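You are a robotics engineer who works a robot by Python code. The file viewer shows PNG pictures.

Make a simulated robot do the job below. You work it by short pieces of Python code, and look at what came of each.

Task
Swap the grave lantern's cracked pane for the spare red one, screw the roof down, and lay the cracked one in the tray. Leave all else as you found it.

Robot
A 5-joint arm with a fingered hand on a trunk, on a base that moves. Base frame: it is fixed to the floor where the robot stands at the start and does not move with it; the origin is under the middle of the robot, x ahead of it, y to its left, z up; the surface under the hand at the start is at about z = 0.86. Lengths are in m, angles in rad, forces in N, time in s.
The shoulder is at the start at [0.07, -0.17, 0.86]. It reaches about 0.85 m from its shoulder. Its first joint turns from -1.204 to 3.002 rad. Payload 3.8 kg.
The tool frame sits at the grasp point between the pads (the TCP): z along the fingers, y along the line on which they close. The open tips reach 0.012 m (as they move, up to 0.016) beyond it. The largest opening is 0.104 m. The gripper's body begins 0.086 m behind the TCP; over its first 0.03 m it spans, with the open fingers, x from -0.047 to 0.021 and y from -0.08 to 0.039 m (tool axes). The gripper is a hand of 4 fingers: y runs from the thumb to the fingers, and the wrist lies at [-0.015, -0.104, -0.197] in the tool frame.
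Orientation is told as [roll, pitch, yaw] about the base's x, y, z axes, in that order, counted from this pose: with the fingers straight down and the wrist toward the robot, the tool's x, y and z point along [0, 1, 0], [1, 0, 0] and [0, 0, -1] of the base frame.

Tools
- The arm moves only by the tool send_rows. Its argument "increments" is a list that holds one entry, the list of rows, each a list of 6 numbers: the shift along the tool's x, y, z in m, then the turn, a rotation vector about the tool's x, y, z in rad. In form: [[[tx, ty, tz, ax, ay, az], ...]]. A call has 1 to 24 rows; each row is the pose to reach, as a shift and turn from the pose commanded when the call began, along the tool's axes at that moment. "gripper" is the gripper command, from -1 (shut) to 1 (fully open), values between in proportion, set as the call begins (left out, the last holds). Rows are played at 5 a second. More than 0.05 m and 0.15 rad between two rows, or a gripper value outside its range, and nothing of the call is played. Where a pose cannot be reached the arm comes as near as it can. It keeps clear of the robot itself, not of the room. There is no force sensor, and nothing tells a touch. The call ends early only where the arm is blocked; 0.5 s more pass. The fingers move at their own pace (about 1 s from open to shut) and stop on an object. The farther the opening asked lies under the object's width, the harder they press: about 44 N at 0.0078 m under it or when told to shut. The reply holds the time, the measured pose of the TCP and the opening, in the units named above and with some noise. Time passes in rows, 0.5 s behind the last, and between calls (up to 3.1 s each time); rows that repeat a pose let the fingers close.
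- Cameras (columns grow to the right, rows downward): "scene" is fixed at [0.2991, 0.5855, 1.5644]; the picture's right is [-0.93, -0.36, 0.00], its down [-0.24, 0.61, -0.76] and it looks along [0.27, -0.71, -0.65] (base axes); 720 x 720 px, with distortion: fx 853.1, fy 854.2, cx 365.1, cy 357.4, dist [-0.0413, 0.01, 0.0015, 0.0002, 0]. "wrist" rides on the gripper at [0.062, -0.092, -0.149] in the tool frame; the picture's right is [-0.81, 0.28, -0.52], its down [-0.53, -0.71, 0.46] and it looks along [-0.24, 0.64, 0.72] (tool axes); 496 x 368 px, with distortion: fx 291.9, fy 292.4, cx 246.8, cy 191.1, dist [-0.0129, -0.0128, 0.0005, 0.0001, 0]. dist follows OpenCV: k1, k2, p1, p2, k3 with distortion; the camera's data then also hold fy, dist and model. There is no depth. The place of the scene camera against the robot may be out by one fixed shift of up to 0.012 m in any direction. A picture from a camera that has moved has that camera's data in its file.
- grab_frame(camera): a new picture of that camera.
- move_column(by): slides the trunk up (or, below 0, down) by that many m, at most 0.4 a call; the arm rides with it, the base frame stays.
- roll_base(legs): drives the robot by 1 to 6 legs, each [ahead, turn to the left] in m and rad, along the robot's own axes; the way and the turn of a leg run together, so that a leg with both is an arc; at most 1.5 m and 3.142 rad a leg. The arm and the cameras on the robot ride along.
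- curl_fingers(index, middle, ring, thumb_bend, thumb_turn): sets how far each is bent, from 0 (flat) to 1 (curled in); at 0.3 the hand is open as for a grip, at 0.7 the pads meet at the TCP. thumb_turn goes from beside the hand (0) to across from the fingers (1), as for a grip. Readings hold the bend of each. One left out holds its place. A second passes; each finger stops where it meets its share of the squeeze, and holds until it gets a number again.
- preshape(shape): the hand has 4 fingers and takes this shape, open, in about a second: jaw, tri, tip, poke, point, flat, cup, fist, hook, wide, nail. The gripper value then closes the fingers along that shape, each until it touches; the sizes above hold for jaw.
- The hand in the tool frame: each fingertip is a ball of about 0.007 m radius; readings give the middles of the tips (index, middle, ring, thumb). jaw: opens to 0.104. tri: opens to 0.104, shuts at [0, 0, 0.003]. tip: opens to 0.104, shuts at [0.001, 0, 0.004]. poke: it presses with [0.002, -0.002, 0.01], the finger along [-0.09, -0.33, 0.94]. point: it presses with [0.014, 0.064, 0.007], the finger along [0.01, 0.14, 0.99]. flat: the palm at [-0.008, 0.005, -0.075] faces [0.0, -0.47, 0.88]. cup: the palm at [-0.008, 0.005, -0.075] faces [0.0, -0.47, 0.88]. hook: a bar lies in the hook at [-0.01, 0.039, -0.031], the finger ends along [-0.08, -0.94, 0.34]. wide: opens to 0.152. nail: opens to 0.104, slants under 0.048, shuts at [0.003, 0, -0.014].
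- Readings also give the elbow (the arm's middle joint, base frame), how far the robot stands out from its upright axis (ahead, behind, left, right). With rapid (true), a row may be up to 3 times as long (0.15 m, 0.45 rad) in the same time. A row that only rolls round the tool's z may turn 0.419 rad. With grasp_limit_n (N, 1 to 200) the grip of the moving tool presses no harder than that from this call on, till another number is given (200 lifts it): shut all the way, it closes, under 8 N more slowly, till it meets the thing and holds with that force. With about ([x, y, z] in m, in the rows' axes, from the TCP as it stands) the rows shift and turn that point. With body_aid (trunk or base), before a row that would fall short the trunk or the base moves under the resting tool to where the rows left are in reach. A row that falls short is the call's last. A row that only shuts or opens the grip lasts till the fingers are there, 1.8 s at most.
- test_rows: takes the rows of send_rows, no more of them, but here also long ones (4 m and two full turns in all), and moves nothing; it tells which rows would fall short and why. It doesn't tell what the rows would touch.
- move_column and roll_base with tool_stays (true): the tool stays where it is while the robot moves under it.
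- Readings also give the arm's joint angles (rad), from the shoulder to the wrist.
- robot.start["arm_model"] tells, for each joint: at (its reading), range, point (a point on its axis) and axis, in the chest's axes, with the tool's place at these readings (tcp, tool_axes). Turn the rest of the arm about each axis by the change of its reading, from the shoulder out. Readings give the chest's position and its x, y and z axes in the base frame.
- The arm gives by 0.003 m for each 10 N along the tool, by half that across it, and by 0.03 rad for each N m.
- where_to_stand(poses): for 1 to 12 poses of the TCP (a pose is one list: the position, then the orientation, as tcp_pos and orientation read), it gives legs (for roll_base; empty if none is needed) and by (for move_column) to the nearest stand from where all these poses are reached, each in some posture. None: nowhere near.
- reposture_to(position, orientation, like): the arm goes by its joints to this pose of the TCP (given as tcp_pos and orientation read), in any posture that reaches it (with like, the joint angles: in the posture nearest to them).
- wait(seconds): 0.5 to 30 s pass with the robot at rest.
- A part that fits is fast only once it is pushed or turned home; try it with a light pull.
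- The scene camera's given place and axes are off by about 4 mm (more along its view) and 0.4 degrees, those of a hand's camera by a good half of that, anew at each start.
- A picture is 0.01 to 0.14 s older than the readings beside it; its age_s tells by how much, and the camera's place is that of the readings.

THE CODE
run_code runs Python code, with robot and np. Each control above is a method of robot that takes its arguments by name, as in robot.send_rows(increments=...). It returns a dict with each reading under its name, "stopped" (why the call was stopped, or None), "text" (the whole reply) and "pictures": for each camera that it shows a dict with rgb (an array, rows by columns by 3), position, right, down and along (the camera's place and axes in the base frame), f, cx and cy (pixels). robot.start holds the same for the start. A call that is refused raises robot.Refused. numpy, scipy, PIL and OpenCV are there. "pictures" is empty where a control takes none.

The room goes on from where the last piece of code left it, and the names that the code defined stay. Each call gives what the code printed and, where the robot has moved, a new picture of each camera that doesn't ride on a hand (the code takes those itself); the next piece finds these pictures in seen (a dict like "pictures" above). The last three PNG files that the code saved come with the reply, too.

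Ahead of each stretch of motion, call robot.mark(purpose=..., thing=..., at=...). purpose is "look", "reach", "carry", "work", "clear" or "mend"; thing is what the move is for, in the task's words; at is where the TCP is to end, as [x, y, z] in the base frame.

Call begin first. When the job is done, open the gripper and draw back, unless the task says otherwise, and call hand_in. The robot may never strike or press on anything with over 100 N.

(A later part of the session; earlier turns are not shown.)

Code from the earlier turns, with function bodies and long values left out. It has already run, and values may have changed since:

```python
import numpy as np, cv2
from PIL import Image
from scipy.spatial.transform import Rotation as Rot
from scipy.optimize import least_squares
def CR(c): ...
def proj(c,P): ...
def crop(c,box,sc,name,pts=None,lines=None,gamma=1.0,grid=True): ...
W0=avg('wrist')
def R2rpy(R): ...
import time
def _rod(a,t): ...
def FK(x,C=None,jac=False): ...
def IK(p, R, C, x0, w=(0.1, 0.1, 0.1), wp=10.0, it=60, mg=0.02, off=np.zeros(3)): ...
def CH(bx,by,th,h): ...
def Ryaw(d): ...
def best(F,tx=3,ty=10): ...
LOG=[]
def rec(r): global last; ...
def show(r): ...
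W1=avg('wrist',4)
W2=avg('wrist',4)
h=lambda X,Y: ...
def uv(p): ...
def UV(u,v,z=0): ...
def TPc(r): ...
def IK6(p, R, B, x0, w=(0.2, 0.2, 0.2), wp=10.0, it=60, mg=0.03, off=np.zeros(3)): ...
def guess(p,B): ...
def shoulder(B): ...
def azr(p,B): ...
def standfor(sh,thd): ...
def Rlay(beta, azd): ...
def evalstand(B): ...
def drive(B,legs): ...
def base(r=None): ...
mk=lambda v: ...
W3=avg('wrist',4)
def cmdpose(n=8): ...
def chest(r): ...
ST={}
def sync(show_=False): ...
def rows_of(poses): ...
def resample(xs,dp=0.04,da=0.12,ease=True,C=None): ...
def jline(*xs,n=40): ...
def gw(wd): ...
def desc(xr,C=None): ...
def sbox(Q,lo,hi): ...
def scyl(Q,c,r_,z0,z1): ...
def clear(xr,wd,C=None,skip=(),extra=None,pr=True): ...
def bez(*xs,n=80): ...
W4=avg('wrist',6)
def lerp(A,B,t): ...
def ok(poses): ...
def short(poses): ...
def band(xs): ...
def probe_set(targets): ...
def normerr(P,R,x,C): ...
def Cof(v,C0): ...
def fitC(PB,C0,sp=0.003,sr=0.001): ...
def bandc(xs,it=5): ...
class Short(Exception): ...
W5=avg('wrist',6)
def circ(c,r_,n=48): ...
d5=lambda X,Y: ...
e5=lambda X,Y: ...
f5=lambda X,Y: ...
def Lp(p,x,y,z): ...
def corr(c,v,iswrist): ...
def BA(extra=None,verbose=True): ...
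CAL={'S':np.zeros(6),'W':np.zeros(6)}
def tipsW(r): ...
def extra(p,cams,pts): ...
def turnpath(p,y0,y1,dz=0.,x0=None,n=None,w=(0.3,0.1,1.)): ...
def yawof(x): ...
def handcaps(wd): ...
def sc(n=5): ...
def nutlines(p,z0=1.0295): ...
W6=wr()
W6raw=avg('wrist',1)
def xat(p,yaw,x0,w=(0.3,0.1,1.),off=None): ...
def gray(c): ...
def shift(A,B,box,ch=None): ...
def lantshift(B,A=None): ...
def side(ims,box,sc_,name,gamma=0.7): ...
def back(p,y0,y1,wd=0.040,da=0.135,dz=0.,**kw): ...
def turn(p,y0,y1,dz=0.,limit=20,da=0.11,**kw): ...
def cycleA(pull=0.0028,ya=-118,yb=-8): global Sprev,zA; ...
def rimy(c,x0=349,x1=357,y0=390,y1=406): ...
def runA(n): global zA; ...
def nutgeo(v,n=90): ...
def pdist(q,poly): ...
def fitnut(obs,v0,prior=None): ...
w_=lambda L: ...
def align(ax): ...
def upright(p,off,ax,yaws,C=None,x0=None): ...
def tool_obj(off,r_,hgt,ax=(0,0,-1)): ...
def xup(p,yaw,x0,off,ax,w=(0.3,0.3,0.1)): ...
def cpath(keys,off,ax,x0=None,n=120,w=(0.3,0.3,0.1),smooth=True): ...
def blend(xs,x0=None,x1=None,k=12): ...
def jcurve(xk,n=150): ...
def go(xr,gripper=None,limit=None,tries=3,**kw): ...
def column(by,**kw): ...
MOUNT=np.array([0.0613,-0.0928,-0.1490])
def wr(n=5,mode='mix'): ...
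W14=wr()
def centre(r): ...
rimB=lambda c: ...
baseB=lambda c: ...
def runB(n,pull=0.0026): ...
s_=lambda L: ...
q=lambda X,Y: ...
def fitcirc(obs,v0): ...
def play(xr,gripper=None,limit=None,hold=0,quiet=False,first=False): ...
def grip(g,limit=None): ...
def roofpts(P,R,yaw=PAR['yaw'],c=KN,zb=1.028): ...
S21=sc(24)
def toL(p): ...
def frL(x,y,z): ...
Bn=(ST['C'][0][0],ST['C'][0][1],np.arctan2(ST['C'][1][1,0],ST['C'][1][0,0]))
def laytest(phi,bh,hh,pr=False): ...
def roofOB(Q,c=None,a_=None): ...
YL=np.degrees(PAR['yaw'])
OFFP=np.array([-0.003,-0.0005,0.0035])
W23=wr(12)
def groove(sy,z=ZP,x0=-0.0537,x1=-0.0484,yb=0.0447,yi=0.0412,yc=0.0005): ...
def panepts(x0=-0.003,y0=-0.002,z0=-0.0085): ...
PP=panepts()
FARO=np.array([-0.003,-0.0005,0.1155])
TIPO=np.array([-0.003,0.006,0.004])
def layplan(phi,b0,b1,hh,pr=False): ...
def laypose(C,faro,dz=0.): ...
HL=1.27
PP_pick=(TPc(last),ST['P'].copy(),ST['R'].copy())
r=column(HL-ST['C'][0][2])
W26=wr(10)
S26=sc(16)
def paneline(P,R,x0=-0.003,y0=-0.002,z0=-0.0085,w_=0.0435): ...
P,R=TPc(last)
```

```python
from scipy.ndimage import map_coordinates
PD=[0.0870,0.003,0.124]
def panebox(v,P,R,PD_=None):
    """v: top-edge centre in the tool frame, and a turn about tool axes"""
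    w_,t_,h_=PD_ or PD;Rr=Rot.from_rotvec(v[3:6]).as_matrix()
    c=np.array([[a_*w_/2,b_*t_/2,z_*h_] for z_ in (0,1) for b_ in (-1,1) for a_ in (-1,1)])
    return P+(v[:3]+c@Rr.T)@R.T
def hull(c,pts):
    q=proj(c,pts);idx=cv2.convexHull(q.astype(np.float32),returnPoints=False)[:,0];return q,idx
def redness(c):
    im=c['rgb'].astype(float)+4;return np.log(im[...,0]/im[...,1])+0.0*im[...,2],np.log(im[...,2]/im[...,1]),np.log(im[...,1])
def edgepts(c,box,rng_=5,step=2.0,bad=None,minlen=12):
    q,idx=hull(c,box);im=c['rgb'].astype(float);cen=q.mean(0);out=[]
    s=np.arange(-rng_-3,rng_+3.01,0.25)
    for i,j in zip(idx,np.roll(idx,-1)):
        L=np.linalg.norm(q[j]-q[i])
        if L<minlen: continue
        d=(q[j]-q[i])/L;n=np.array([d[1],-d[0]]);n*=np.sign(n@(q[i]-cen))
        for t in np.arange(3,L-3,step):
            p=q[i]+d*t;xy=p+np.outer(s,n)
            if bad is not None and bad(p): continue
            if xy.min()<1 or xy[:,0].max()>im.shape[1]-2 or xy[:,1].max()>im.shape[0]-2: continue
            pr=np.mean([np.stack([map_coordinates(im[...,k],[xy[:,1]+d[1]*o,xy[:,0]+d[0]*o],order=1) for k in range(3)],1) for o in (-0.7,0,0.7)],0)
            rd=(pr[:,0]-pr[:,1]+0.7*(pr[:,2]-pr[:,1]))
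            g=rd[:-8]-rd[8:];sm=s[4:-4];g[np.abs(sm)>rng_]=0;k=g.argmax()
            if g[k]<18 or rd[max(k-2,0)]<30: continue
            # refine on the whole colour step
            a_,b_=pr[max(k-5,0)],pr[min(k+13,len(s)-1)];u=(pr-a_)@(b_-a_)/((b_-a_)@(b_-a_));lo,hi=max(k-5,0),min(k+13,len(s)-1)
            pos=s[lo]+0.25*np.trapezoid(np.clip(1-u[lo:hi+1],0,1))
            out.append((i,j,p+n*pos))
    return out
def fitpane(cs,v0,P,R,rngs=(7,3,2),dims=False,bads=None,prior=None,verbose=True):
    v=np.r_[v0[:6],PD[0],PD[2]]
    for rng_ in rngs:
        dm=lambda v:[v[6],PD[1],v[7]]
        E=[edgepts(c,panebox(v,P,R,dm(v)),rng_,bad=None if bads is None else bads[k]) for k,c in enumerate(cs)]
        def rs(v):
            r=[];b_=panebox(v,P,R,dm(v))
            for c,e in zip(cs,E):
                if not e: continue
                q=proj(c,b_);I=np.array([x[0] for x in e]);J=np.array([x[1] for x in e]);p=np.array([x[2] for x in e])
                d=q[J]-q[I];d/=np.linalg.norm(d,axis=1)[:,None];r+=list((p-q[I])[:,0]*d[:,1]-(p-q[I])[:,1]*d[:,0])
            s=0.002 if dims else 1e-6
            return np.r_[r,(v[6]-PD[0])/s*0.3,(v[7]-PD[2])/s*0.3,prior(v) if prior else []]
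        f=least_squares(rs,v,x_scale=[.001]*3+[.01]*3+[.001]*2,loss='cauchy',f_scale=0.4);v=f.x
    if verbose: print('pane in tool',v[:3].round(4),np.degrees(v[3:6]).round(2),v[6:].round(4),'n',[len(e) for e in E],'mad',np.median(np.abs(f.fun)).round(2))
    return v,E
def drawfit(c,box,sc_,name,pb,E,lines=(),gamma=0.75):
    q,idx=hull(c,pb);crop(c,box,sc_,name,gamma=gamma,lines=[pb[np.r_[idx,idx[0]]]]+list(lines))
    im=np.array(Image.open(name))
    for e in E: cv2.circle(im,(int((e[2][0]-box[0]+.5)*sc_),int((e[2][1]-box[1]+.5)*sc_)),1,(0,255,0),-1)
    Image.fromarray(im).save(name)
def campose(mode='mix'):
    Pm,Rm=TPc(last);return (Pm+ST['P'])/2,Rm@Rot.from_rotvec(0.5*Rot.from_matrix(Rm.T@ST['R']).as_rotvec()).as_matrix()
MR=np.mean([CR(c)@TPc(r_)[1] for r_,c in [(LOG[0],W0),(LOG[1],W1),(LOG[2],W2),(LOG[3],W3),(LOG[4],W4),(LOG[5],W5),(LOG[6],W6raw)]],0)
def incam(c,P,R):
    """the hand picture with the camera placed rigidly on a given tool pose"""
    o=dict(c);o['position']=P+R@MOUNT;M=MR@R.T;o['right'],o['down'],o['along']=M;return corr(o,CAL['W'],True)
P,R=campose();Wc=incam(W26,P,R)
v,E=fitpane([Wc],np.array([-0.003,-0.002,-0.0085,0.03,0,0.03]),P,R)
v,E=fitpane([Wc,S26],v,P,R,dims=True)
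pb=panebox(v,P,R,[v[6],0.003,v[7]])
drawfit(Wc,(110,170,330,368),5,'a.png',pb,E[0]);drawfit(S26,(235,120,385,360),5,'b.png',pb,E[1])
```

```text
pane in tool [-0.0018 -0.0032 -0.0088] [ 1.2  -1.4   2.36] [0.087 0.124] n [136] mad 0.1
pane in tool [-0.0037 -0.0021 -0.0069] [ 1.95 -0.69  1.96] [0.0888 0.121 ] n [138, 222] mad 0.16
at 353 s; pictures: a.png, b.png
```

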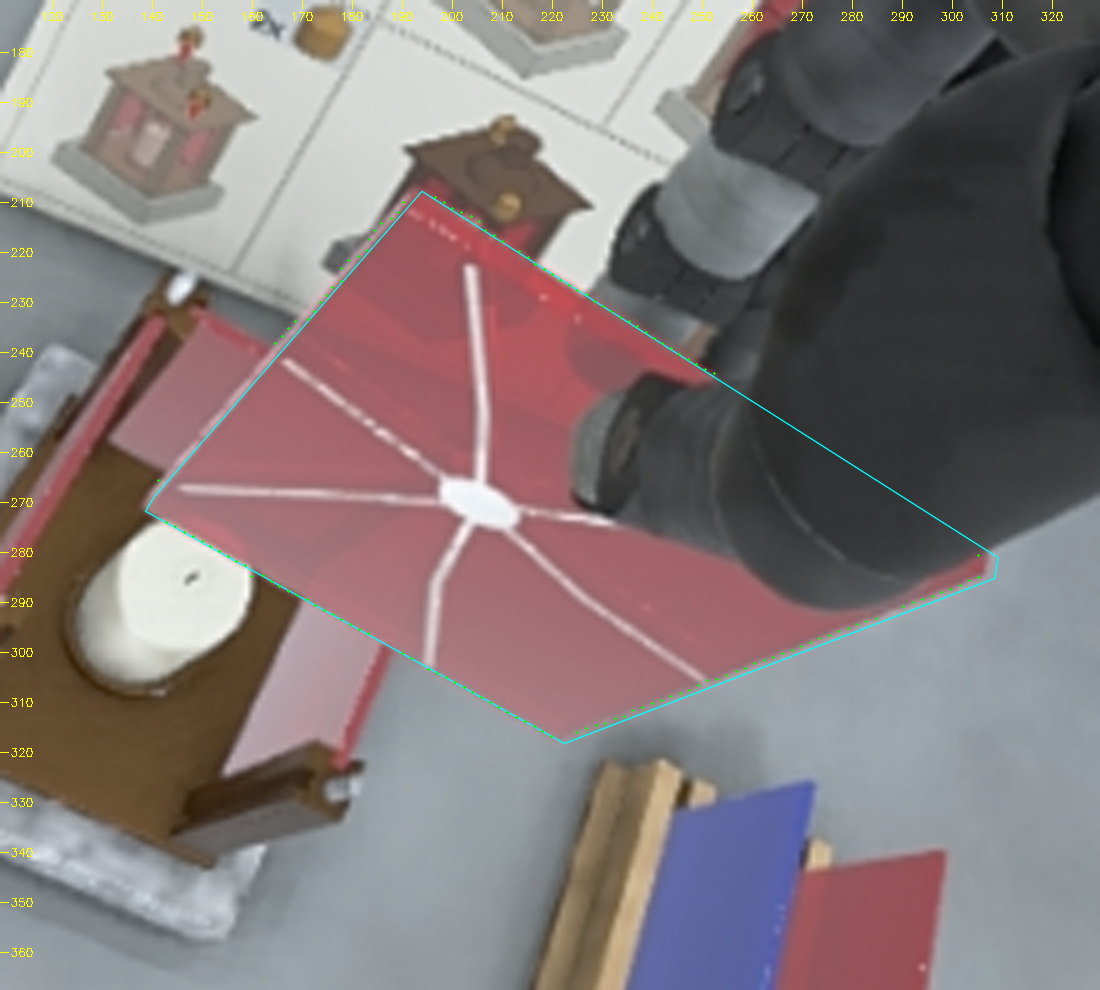

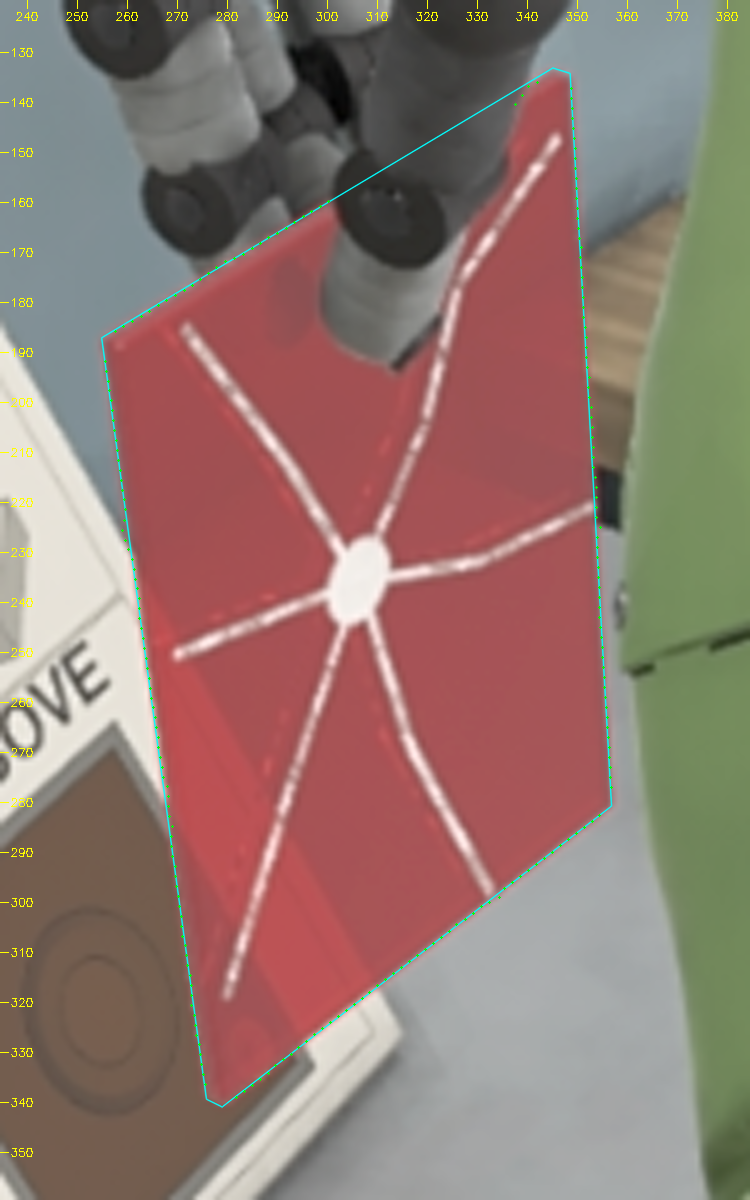

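```python
vP=np.array([-0.0025,-0.0028,-0.008,*np.radians([1.5,-1.0,2.2])]);RrP=Rot.from_rotvec(vP[3:]).as_matrix()
def panepts(v):
    Rr=Rot.from_rotvec(v[3:6]).as_matrix()
    return np.array([v[:3]+Rr@[a_,0,b_] for b_ in np.linspace(0.0015,0.1225,7) for a_ in np.linspace(-0.042,0.042,5)]),np.full(35,0.0015)
PP=panepts(vP);FARO=vP[:3]+RrP@[0,0.0015,0.124]
def layx(phi,b0,dz,x0,du=0,dv=0,w=(0.3,0.3,0.3)):
    e=np.array([np.cos(np.radians(phi)),np.sin(np.radians(phi))]);far=np.array([0.519+0.062*e[0]+du,0.403+0.0435*abs(e[0])+0.011+dv])
    return IK(UV(*far,0.8645+dz),Rlay(b0,phi+YL)@RrP.T,ST['C'],x0,w=w,wp=30,off=FARO,mg=0.05)
cand=[]
for phi in np.arange(-114,-98,1.):
    for b0 in np.arange(27,36,1.):
        x,er,o=layx(phi,b0,0,[1.0,0.85,0.2,-1.5,-1.2]);cand.append((round(float(np.degrees(np.linalg.norm(o))+er*2000),2),phi,b0,x.round(2)))
for c in sorted(cand,key=lambda c:c[0])[:10]: print(c)
```

```text
(0.03, np.float64(-104.0), np.float64(28.0), array([ 1.06,  0.83,  0.17, -1.55, -1.25]))
(0.07, np.float64(-103.0), np.float64(27.0), array([ 1.03,  0.82,  0.2 , -1.57, -1.25]))
(0.14, np.float64(-105.0), np.float64(29.0), array([ 1.08,  0.84,  0.13, -1.54, -1.24]))
(0.17, np.float64(-105.0), np.float64(30.0), array([ 1.11,  0.85,  0.1 , -1.52, -1.25]))
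(0.26, np.float64(-106.0), np.float64(30.0), array([ 1.11,  0.85,  0.1 , -1.52, -1.24]))
(0.3, np.float64(-104.0), np.float64(29.0), array([ 1.08,  0.84,  0.14, -1.54, -1.26]))
(0.39, np.float64(-104.0), np.float64(27.0), array([ 1.03,  0.83,  0.2 , -1.57, -1.24]))
(0.42, np.float64(-106.0), np.float64(31.0), array([ 1.12,  0.85,  0.08, -1.51, -1.25]))
(0.42, np.float64(-103.0), np.float64(28.0), array([ 1.05,  0.83,  0.17, -1.56, -1.26]))
(0.48, np.float64(-105.0), np.float64(28.0), array([ 1.06,  0.83,  0.16, -1.55, -1.24]))
at 353 s; pictures: none, as the robot has not moved
```

```python
xL=layx(-104,28,0.0,[1.06,0.83,0.17,-1.55,-1.25])[0]
xL1=layx(-104,28,0.004,xL)[0];xL2=layx(-104,28,0.011,xL1)[0];xL3=layx(-104,29,0.04,xL2,dv=0.003,w=(0.2,0.3,0.3))[0];xL4=layx(-100,34,0.10,xL3,dv=0.005,w=(0.1,0.1,0.1))[0]
xm=0.5*(ST['x']+xL4)+[0,-0.1,0.0,0,0.0]
rows=list(resample(jcurve([ST['x'],xm,xL4,xL3,xL2]),dp=0.028,da=0.11))+[xL1,xL];desc(rows);clear(rows,0.002,extra=PP);print(len(rows))
print([uv(FK(x,ST['C'])[0]+FK(x,ST['C'])[1]@FARO).round(3) for x in rows])
P,R=FK(xL,ST['C'])
for wd in (0.002,0.08,0.09,0.1):
    print(wd,uv(P+R@[-0.003,wd/2+0.007,0.004]),uv(P+R@[-0.028,wd/2+0.007,0.0]),clear([xL],wd,pr=False))
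```

```text
[ 1.96  1.48  0.81 -1.9  -0.73] tcp [0.534 0.139 1.29 ] uv [0.484 0.265] rpy [ -1.   1. -12.] elb [0.25 0.43 1.31] wr [0.38 0.25 1.49]
[ 1.93  1.43  0.79 -1.9  -0.75] tcp [0.554 0.157 1.292] uv [0.499 0.288] rpy [-4.  2. -8.] elb [0.26 0.44 1.31] wr [0.4  0.28 1.49]
[ 1.89  1.39  0.77 -1.9  -0.79] tcp [0.574 0.176 1.292] uv [0.514 0.311] rpy [-6.  4. -4.] elb [0.26 0.45 1.32] wr [0.42 0.3  1.5 ]
[ 1.85  1.35  0.74 -1.9  -0.82] tcp [0.593 0.196 1.29 ] uv [0.527 0.335] rpy [-8.  6. -0.] elb [0.27 0.47 1.32] wr [0.44 0.33 1.5 ]
[ 1.81  1.3   0.72 -1.9  -0.85] tcp [0.61  0.216 1.285] uv [0.539 0.359] rpy [-10.   9.   4.] elb [0.28 0.48 1.32] wr [0.46 0.36 1.5 ]
[ 1.77  1.26  0.7  -1.89 -0.88] tcp [0.627 0.236 1.277] uv [0.55  0.382] rpy [-12.  12.   8.] elb [0.28 0.5  1.32] wr [0.48 0.38 1.49]
[ 1.73  1.22  0.67 -1.89 -0.92] tcp [0.641 0.256 1.266] uv [0.559 0.405] rpy [-13.  15.  12.] elb [0.29 0.51 1.32] wr [0.5  0.41 1.48]
[ 1.68  1.18  0.64 -1.89 -0.96] tcp [0.654 0.276 1.252] uv [0.567 0.428] rpy [-14.  19.  16.] elb [0.3  0.52 1.31] wr [0.52 0.44 1.47]
[ 1.64  1.15  0.61 -1.89 -1.  ] tcp [0.665 0.295 1.235] uv [0.572 0.448] rpy [-15.  23.  20.] elb [0.3  0.54 1.31] wr [0.54 0.47 1.45]
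[ 1.59  1.11  0.59 -1.88 -1.04] tcp [0.673 0.312 1.215] uv [0.576 0.467] rpy [-15.  27.  24.] elb [0.3  0.55 1.3 ] wr [0.55 0.49 1.44]
[ 1.54  1.08  0.55 -1.88 -1.09] tcp [0.677 0.326 1.194] uv [0.577 0.482] rpy [-15.  32.  29.] elb [0.31 0.56 1.29] wr [0.56 0.52 1.41]
[ 1.49  1.05  0.52 -1.88 -1.14] tcp [0.679 0.338 1.171] uv [0.576 0.494] rpy [-13.  36.  34.] elb [0.31 0.57 1.29] wr [0.57 0.54 1.39]
[ 1.44  1.03  0.49 -1.88 -1.19] tcp [0.678 0.347 1.148] uv [0.573 0.502] rpy [-11.  40.  39.] elb [0.31 0.58 1.28] wr [0.58 0.55 1.37]
[ 1.39  1.    0.46 -1.88 -1.24] tcp [0.675 0.355 1.124] uv [0.568 0.509] rpy [-8. 44. 45.] elb [0.31 0.59 1.27] wr [0.59 0.57 1.34]
[ 1.34  0.98  0.43 -1.87 -1.29] tcp [0.67  0.361 1.098] uv [0.561 0.514] rpy [-4. 48. 52.] elb [0.31 0.6  1.26] wr [0.59 0.58 1.31]
[ 1.28  0.96  0.4  -1.87 -1.34] tcp [0.663 0.366 1.073] uv [0.553 0.517] rpy [ 1. 51. 60.] elb [0.31 0.6  1.24] wr [0.6  0.6  1.28]
[ 1.23  0.94  0.37 -1.87 -1.37] tcp [0.654 0.371 1.047] uv [0.543 0.52 ] rpy [ 7. 54. 67.] elb [0.31 0.61 1.23] wr [0.6  0.61 1.25]
[ 1.18  0.91  0.34 -1.86 -1.38] tcp [0.644 0.377 1.022] uv [0.532 0.523] rpy [13. 56. 73.] elb [0.31 0.62 1.22] wr [0.6  0.62 1.21]
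[ 1.12  0.89  0.32 -1.82 -1.34] tcp [0.639 0.38  0.996] uv [0.527 0.525] rpy [14. 58. 74.] elb [0.31 0.62 1.2 ] wr [0.59 0.63 1.18]
[ 1.08  0.86  0.3  -1.75 -1.28] tcp [0.64  0.382 0.969] uv [0.527 0.527] rpy [10. 60. 69.] elb [0.31 0.63 1.19] wr [0.59 0.64 1.15]
[ 1.06  0.84  0.25 -1.64 -1.25] tcp [0.642 0.382 0.942] uv [0.53  0.528] rpy [ 6. 61. 66.] elb [0.3  0.63 1.19] wr [0.58 0.64 1.13]
[ 1.06  0.84  0.2  -1.6  -1.25] tcp [0.64  0.38  0.928] uv [0.527 0.525] rpy [ 6. 61. 66.] elb [0.3  0.63 1.18] wr [0.58 0.64 1.12]
[ 1.06  0.83  0.18 -1.57 -1.25] tcp [0.639 0.38  0.922] uv [0.527 0.525] rpy [ 5. 60. 66.] elb [0.3  0.63 1.18] wr [0.58 0.64 1.11]
[ 1.06  0.83  0.17 -1.55 -1.25] tcp [0.639 0.381 0.918] uv [0.527 0.525] rpy [ 5. 60. 66.] elb [0.3  0.63 1.18] wr [0.58 0.64 1.11]
clear {'tray': (0.001, 23, 19), 'table': (0.005, 23, 19)}
24
[array([0.478, 0.258, 1.174]), array([0.492, 0.275, 1.177]), array([0.504, 0.292, 1.178]), array([0.515, 0.31 , 1.177]), array([0.526, 0.328, 1.173]), array([0.535, 0.346, 1.167]), array([0.542, 0.363, 1.159]), array([0.548, 0.379, 1.148]), array([0.552, 0.393, 1.135]), array([0.555, 0.406, 1.119]), array([0.555, 0.415, 1.102]), array([0.553, 0.421, 1.083]), array([0.549, 0.425, 1.064]), array([0.544, 0.427, 1.045]), array([0.538, 0.427, 1.024]), array([0.529, 0.427, 1.003]), array([0.519, 0.427, 0.982]), array([0.507, 0.427, 0.962]), array([0.5  , 0.427, 0.94 ]), array([0.501, 0.427, 0.916]), array([0.506, 0.427, 0.889]), array([0.504, 0.425, 0.875]), array([0.504, 0.425, 0.868]), array([0.504, 0.425, 0.865])]
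0.002 [0.5292 0.5251 0.9087] [0.5543 0.5224 0.9097] {'tray': (0.0119, 0, 6), 'table': (0.0329, 0, 6)}
0.08 [0.5324 0.5441 0.8748] [0.5576 0.5414 0.8758] {'tray': (0.003, 0, 5), 'table': (0.007, 0, 5)}
0.09 [0.5328 0.5465 0.8705] [0.558  0.5438 0.8714] {'tray': (-0.0014, 0, 5), 'table': (0.0026, 0, 5)}
0.1 [0.5333 0.5489 0.8661] [0.5584 0.5463 0.8671] {'tray': (-0.0057, 0, 5), 'table': (-0.0017, 0, 5)}
at 353 s; pictures: none, as the robot has not moved
```

```python
r=go(rows);print(r['fingertips'])
W27=wr(8);S27=sc(8)
P,R=campose();Wc=incam(W27,P,R)
v,E=fitpane([Wc],vP,P,R,rngs=(10,4,2));pb=panebox(v,P,R);print([uv(p).round(4) for p in pb])
drawfit(Wc,(60,100,380,368),3.5,'a.png',pb,E[0]);crop(S27,(0,520,280,720),4,'b.png')
```

```text
t 357.0 tcp [0.664  0.3652 1.0822] err [ 25.  -15.4 164.4] [-10.7   2.3   4.6] aim [ 28.9 -16.9 163.6] w 0.0002 h 1.2696
time_s: 357.0
tcp_pos: [0.664, 0.3652, 1.0822]
orientation: [-0.001, 0.871, 1.001]
gripper_width: 0.0002
shape: jaw
bend: [0.7, 0.71, 0.71, 0.68, 1.0]
fingertips: [[0.0071, 0.0038, 0.0039], [-0.0113, 0.0046, 0.0039], [-0.0266, 0.0043, 0.0004], [0.0008, -0.01, 0.0026]]
joint angles: [1.304, 0.97, 0.0, 0.408, 0.0, -1.88, -1.323]
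elbow: [0.4521, 0.5024, 1.2457]
out of reach, approached as far as the arm can: row 16 (row 16: the arm is stretched; short by 0.011 m and 0.035 rad)
joints allow a turn about the tool's z of: [0.0, 0.0]
trunk travel left (down, up): [-0.722, 0.218]
robot x, y, heading: [-0.0312, 0.7082, 0.638]
stands out: [0.491, 0.272, 0.309, 0.731]
chest position: [-0.0285, 0.7113, 1.2696]
chest axes: [[0.8024, 0.5968, 0.0], [-0.5968, 0.8024, 0.0004], [0.0003, -0.0004, 1.0]]
cmd [0.6679 0.3637 1.0814] [-0.192  50.1228 57.3981] off manifold 0.0007 [-0.3788 -0.6839  0.3682]
t 359.1 tcp [0.6396 0.3808 0.9184] err [0.6 0.2 0.6] [0.1 0.1 0.1] aim [0. 0. 0.] w 0.0002 h 1.2696
[[0.0079, 0.0039, 0.0049], [-0.0113, 0.0046, 0.0039], [-0.0266, 0.0043, 0.0004], [0.0008, -0.01, 0.0026]]
pane in tool [-0.0019 -0.0036 -0.0086] [-0.23 -1.19  1.78] [0.087 0.124] n [152] mad 0.1
[array([0.5724, 0.5193, 0.9265]), array([0.4879, 0.5402, 0.9268]), array([0.5727, 0.5208, 0.9239]), array([0.4883, 0.5416, 0.9242]), array([0.5464, 0.4148, 0.8651]), array([0.4619, 0.4356, 0.8654]), array([0.5467, 0.4162, 0.8625]), array([0.4622, 0.4371, 0.8628])]
at 359 s; pictures: scene, a.png, b.png
```

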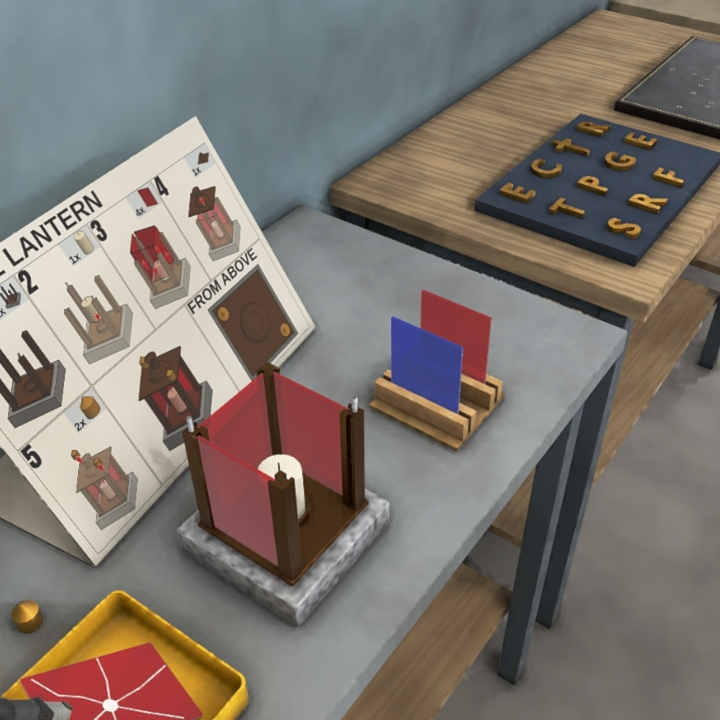

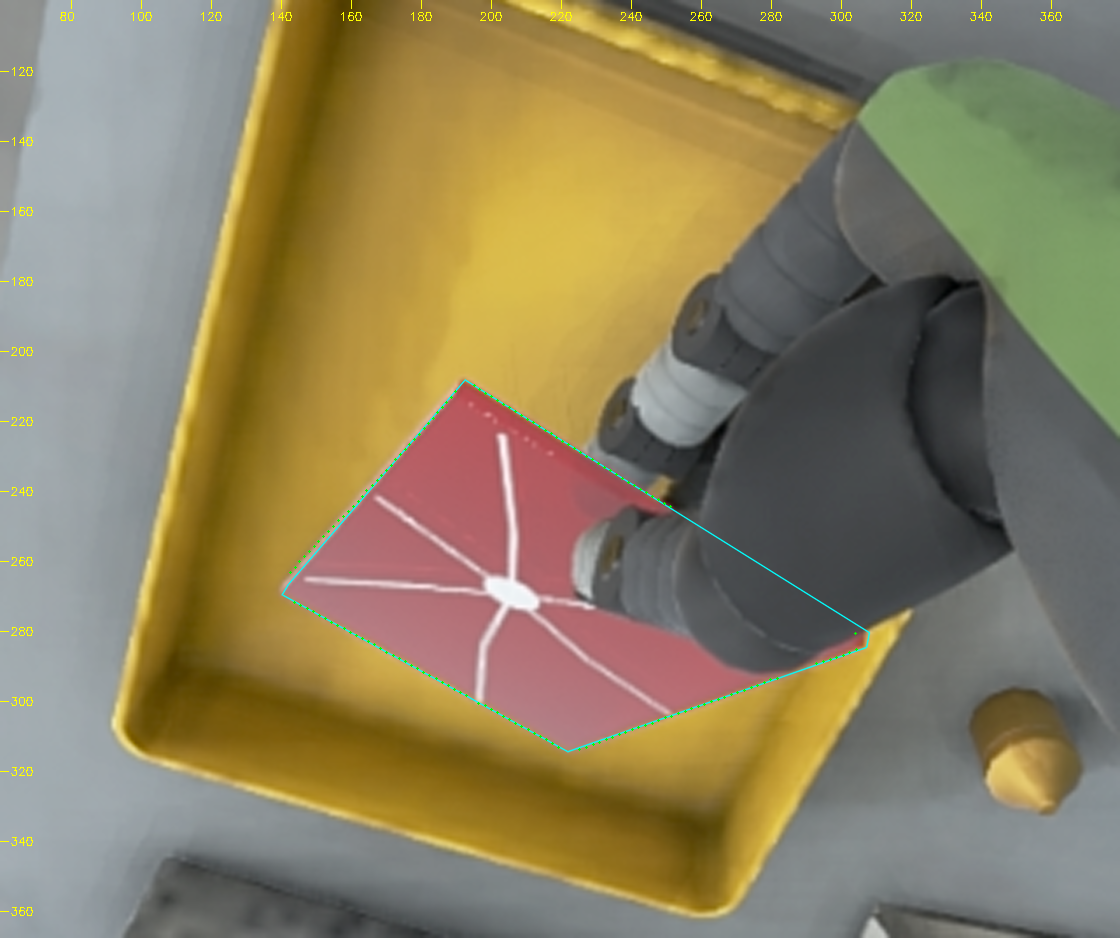

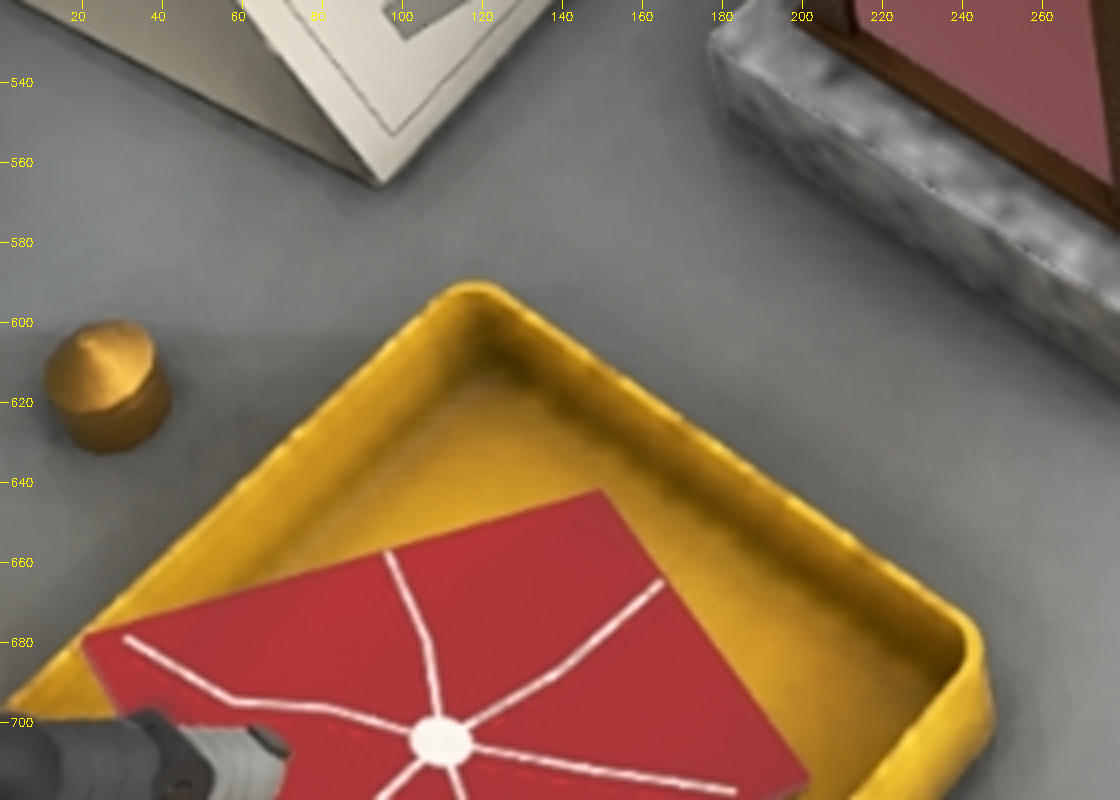

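```python
robot.mark(purpose='clear',thing='cracked pane',at=list(map(float,ST['P']+[0,0.02,0.05])))
r=grip(gw(0.08));print(r['fingertips'])
W28=wr(6);S28=sc(6)
crop(W28,(60,100,380,368),3.5,'a.png');crop(S28,(0,520,280,720),4,'b.png')
```

```text
t 361.0 tcp [0.6394 0.3806 0.9186] err [ 0.4 -0.   0.8] [0.1 0.1 0.1] aim [0. 0. 0.] w 0.0785 h 1.2696
[[0.0056, 0.0482, 0.0042], [-0.0113, 0.048, 0.004], [-0.0269, 0.048, 0.0008], [0.0001, -0.0473, 0.0027]]
at 361 s; pictures: scene, a.png, b.png
```

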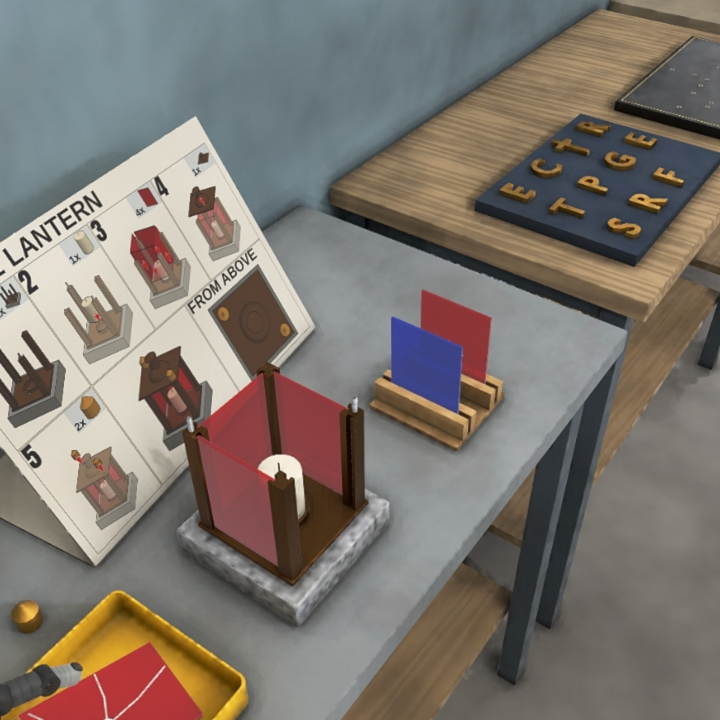

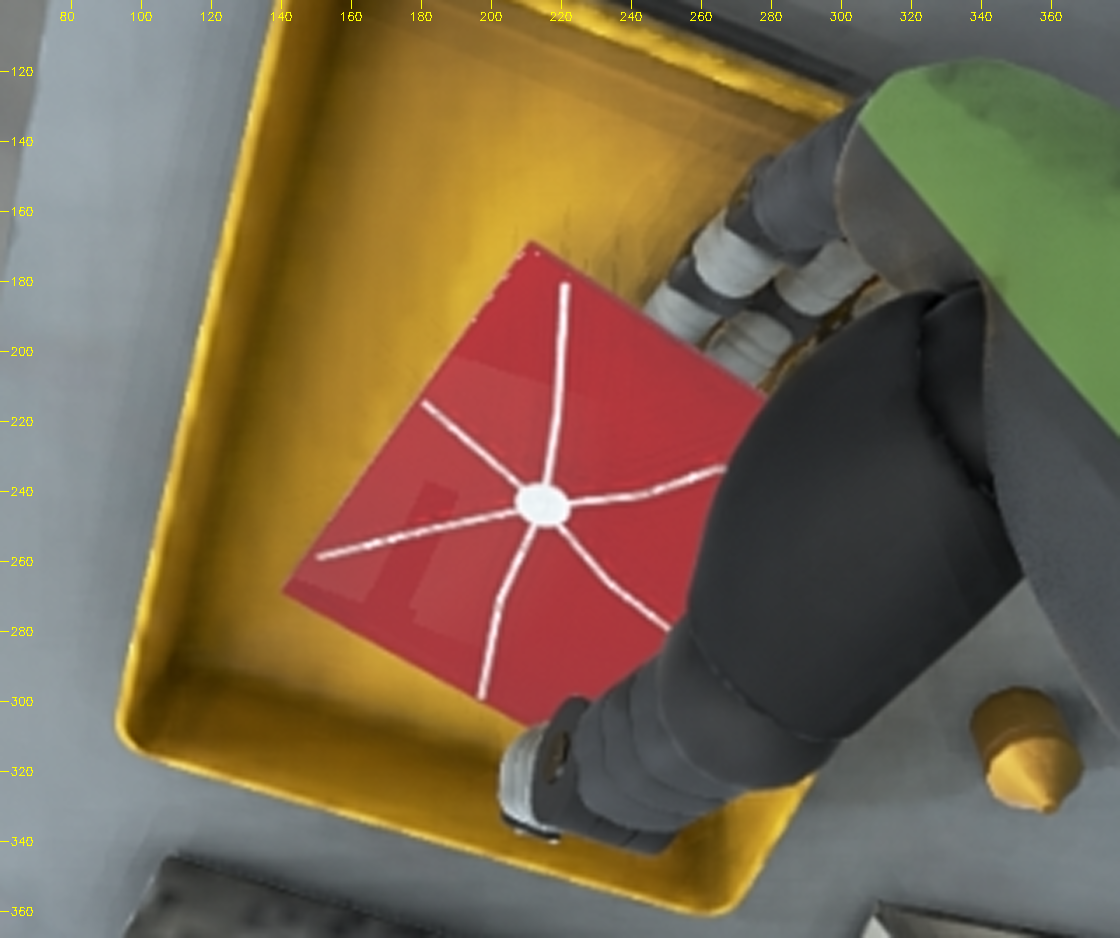

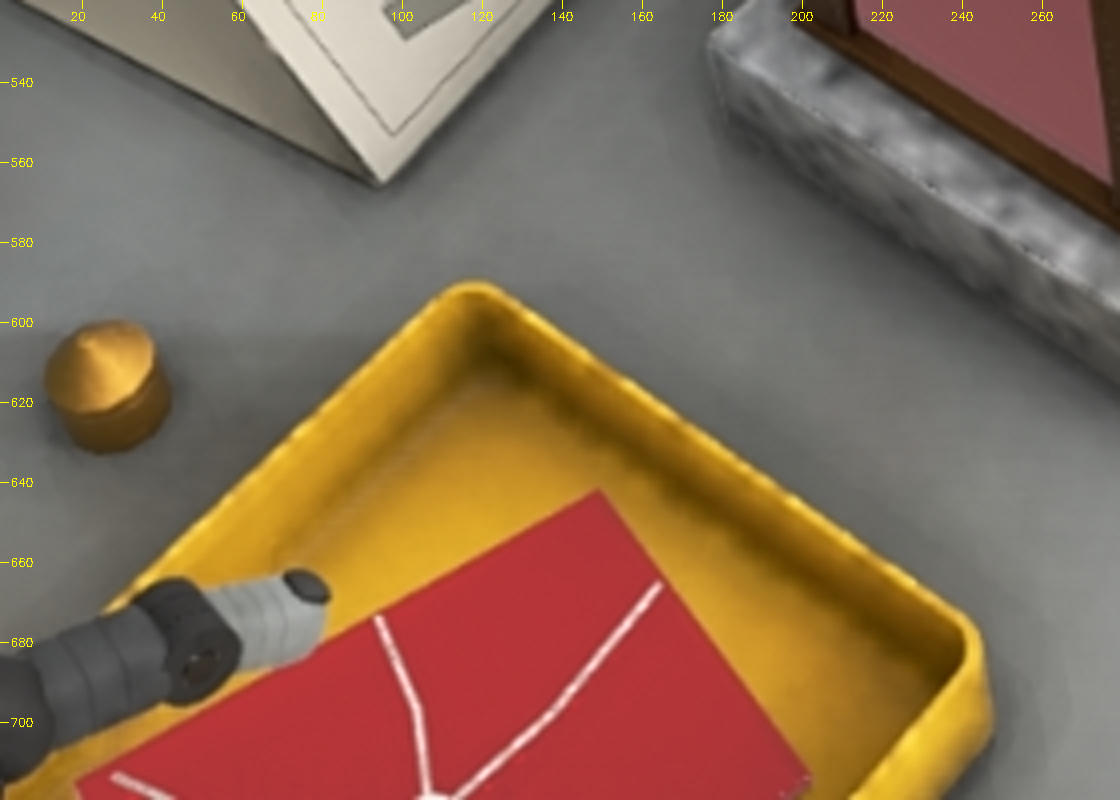

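```python
S29=sc(16)
Wl=[corr(W6raw,CAL['W'],True),W14,W23,incam(W26,*[(PP_pick[1]+[0,0,0.2712]),PP_pick[2]])]
Rr0=Ryaw(-102.85);Pr0=np.array([0.4833,-0.1538,0.990])
# the spare alone: only edges that stand against the grey table
def redbad(c):
    bl=proj(c,panebox(np.zeros(6),np.array([0.4981,-0.0943,0.990]),Rr0));H=cv2.convexHull(bl.astype(np.float32))
    zb=proj(c,panebox(np.zeros(6),Pr0+[0,0,-0.088],Rr0,[0.1,0.02,0.04]));H2=cv2.convexHull(zb.astype(np.float32))
    return lambda p:cv2.pointPolygonTest(H,tuple(map(float,p)),True)>-4 or cv2.pointPolygonTest(H2,tuple(map(float,p)),True)>-1
cs=[S29,W6,W23]
vR,E=fitpane(cs,np.zeros(6),Pr0,Rr0,rngs=(5,3,2),bads=[redbad(c) for c in cs],prior=lambda v:v[3:6]/np.array([0.05,0.005,0.03])*0.3)
pb=panebox(vR,Pr0,Rr0);print(pb[:4].mean(0),pb[4:].mean(0))
drawfit(S29,(380,275,520,440),6,'a.png',pb,E[0]);drawfit(W6,(160,55,290,190),6,'b.png',pb,E[1]);drawfit(W23,(290,300,400,368),7,'c.png',pb,E[2])
RED=pb[:4].mean(0);RRED=Rr0@Rot.from_rotvec(vR[3:6]).as_matrix();print(np.degrees(R2rpy(RRED)))
```

```text
pane in tool [0.001  0.0007 0.0027] [-2.35  0.3   0.65] [0.087 0.124] n [73, 56, 28] mad 0.16
[ 0.4841 -0.1547  0.9873] [ 0.4836 -0.1598  0.8634]
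[   0.317    -2.3496 -103.5091]
at 361 s; pictures: a.png, b.png, c.png
```

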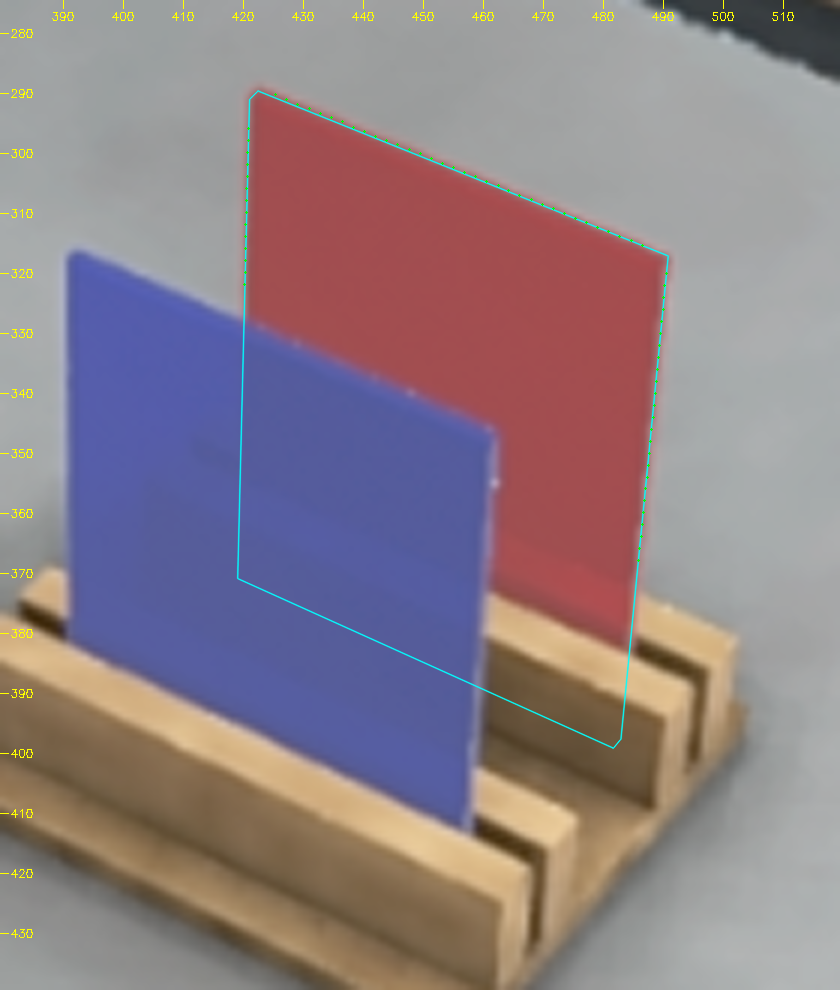

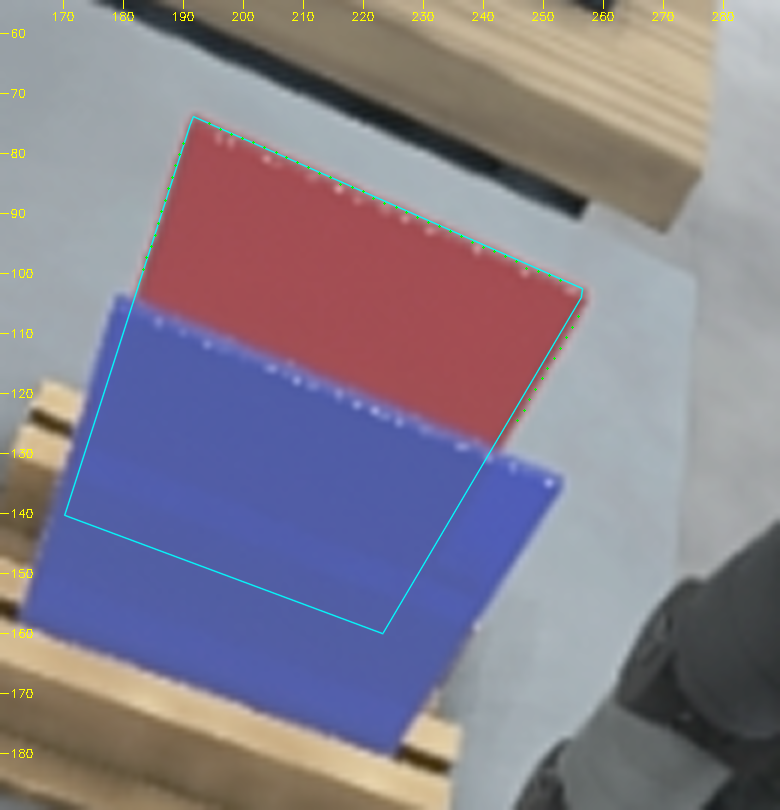

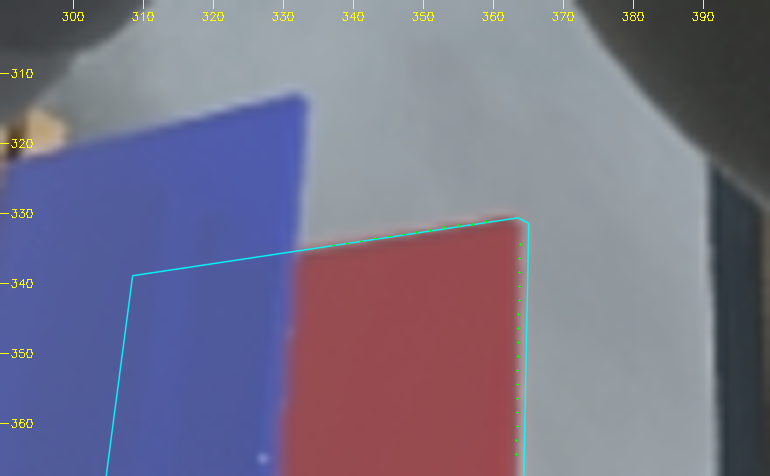

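```python
YRD=-103.3;PGR=np.array([0.484,-0.1548,0.9885-0.0135])
Bn=np.array(Bn);cand=[];t=time.time()
for th in np.radians(np.arange(-30,91,10)):
  for az in np.radians(np.arange(-75,-44,5)):
    for rr in (0.62,0.645,0.67):
        sh=PGR-rr*np.array([np.cos(az),np.sin(az),0]);B=np.array(standfor(sh,np.degrees(th)))
        if uv(np.r_[B[:2],0])[0]>0.0: continue
        g=guess(PGR,B);g[0]=1.0;g[4]=1.0;g[5]+=0.08
        if not -0.2<g[1]<2.4: continue
        x,e,o=IK6(PGR,Ryaw(YRD),B,g,off=OFFP,it=25,mg=0.1)
        if e>3e-4 or np.abs(o).max()>0.1: continue
        d=B[:2]-Bn[:2];L=np.linalg.norm(d);hd=np.arctan2(d[1],d[0]);wrap=lambda a:(a+np.pi)%(2*np.pi)-np.pi
        cost=min(L+0.3*(abs(wrap(h_-Bn[2]))+abs(wrap(th-h_))) for h_ in (hd,hd+np.pi))
        cand.append((round(cost,3),round(np.degrees(th)),round(np.degrees(az)),rr,B.round(3),x.round(2),round(L,3),round(np.degrees(hd))))
for c in sorted(cand,key=lambda c:c[0])[:14]: print(c)
print(time.time()-t,Bn)
```

```text
(np.float64(0.6), 60, -50, 0.67, array([-0.129,  0.383,  1.047]), array([ 1.01,  1.9 ,  0.24, -1.62,  1.  ,  1.01]), np.float64(0.341), -107)
(np.float64(0.606), 60, -45, 0.67, array([-0.172,  0.343,  1.047]), array([ 0.99,  1.79,  0.24, -1.63,  1.11,  1.04]), np.float64(0.393), -111)
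(np.float64(0.615), 50, -50, 0.67, array([-0.122,  0.414,  0.873]), array([ 1.03,  1.74,  0.41, -1.7 ,  1.01,  1.02]), np.float64(0.309), -108)
(np.float64(0.618), 50, -45, 0.67, array([-0.165,  0.375,  0.873]), array([ 1.  ,  1.63,  0.4 , -1.7 ,  1.12,  1.06]), np.float64(0.361), -112)
(np.float64(0.623), 60, -55, 0.67, array([-0.083,  0.418,  1.047]), array([ 1.03,  2.  ,  0.23, -1.61,  0.9 ,  0.99]), np.float64(0.296), -100)
(np.float64(0.638), 70, -50, 0.645, array([-0.114,  0.332,  1.222]), array([ 0.97,  2.1 ,  0.25, -1.74,  0.94,  0.94]), np.float64(0.387), -103)
(np.float64(0.639), 40, -45, 0.67, array([-0.153,  0.404,  0.698]), array([ 0.99,  1.46,  0.52, -1.72,  1.15,  1.09]), np.float64(0.329), -112)
(np.float64(0.641), 70, -45, 0.645, array([-0.156,  0.294,  1.222]), array([ 0.96,  2.01,  0.28, -1.77,  1.04,  0.96]), np.float64(0.434), -107)
(np.float64(0.642), 40, -50, 0.67, array([-0.11 ,  0.444,  0.698]), array([ 1.03,  1.57,  0.53, -1.74,  1.03,  1.05]), np.float64(0.277), -107)
(np.float64(0.646), 50, -55, 0.67, array([-0.076,  0.45 ,  0.873]), array([ 1.06,  1.84,  0.4 , -1.69,  0.91,  1.  ]), np.float64(0.264), -100)
(np.float64(0.649), 60, -50, 0.645, array([-0.113,  0.364,  1.047]), array([ 1.02,  1.95,  0.45, -1.83,  0.95,  0.95]), np.float64(0.355), -104)
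(np.float64(0.651), 60, -45, 0.645, array([-0.154,  0.326,  1.047]), array([ 1.  ,  1.85,  0.46, -1.85,  1.05,  0.97]), np.float64(0.403), -108)
(np.float64(0.659), 70, -55, 0.645, array([-0.07 ,  0.366,  1.222]), array([ 0.98,  2.2 ,  0.22, -1.7 ,  0.85,  0.92]), np.float64(0.346), -97)
(np.float64(0.666), 50, -45, 0.645, array([-0.147,  0.357,  0.873]), array([ 1.01,  1.69,  0.6 , -1.9 ,  1.07,  1.  ]), np.float64(0.372), -109)
1.2583398818969727 [-0.0289  0.7091  0.6381]
at 361 s; pictures: none, as the robot has not moved
```

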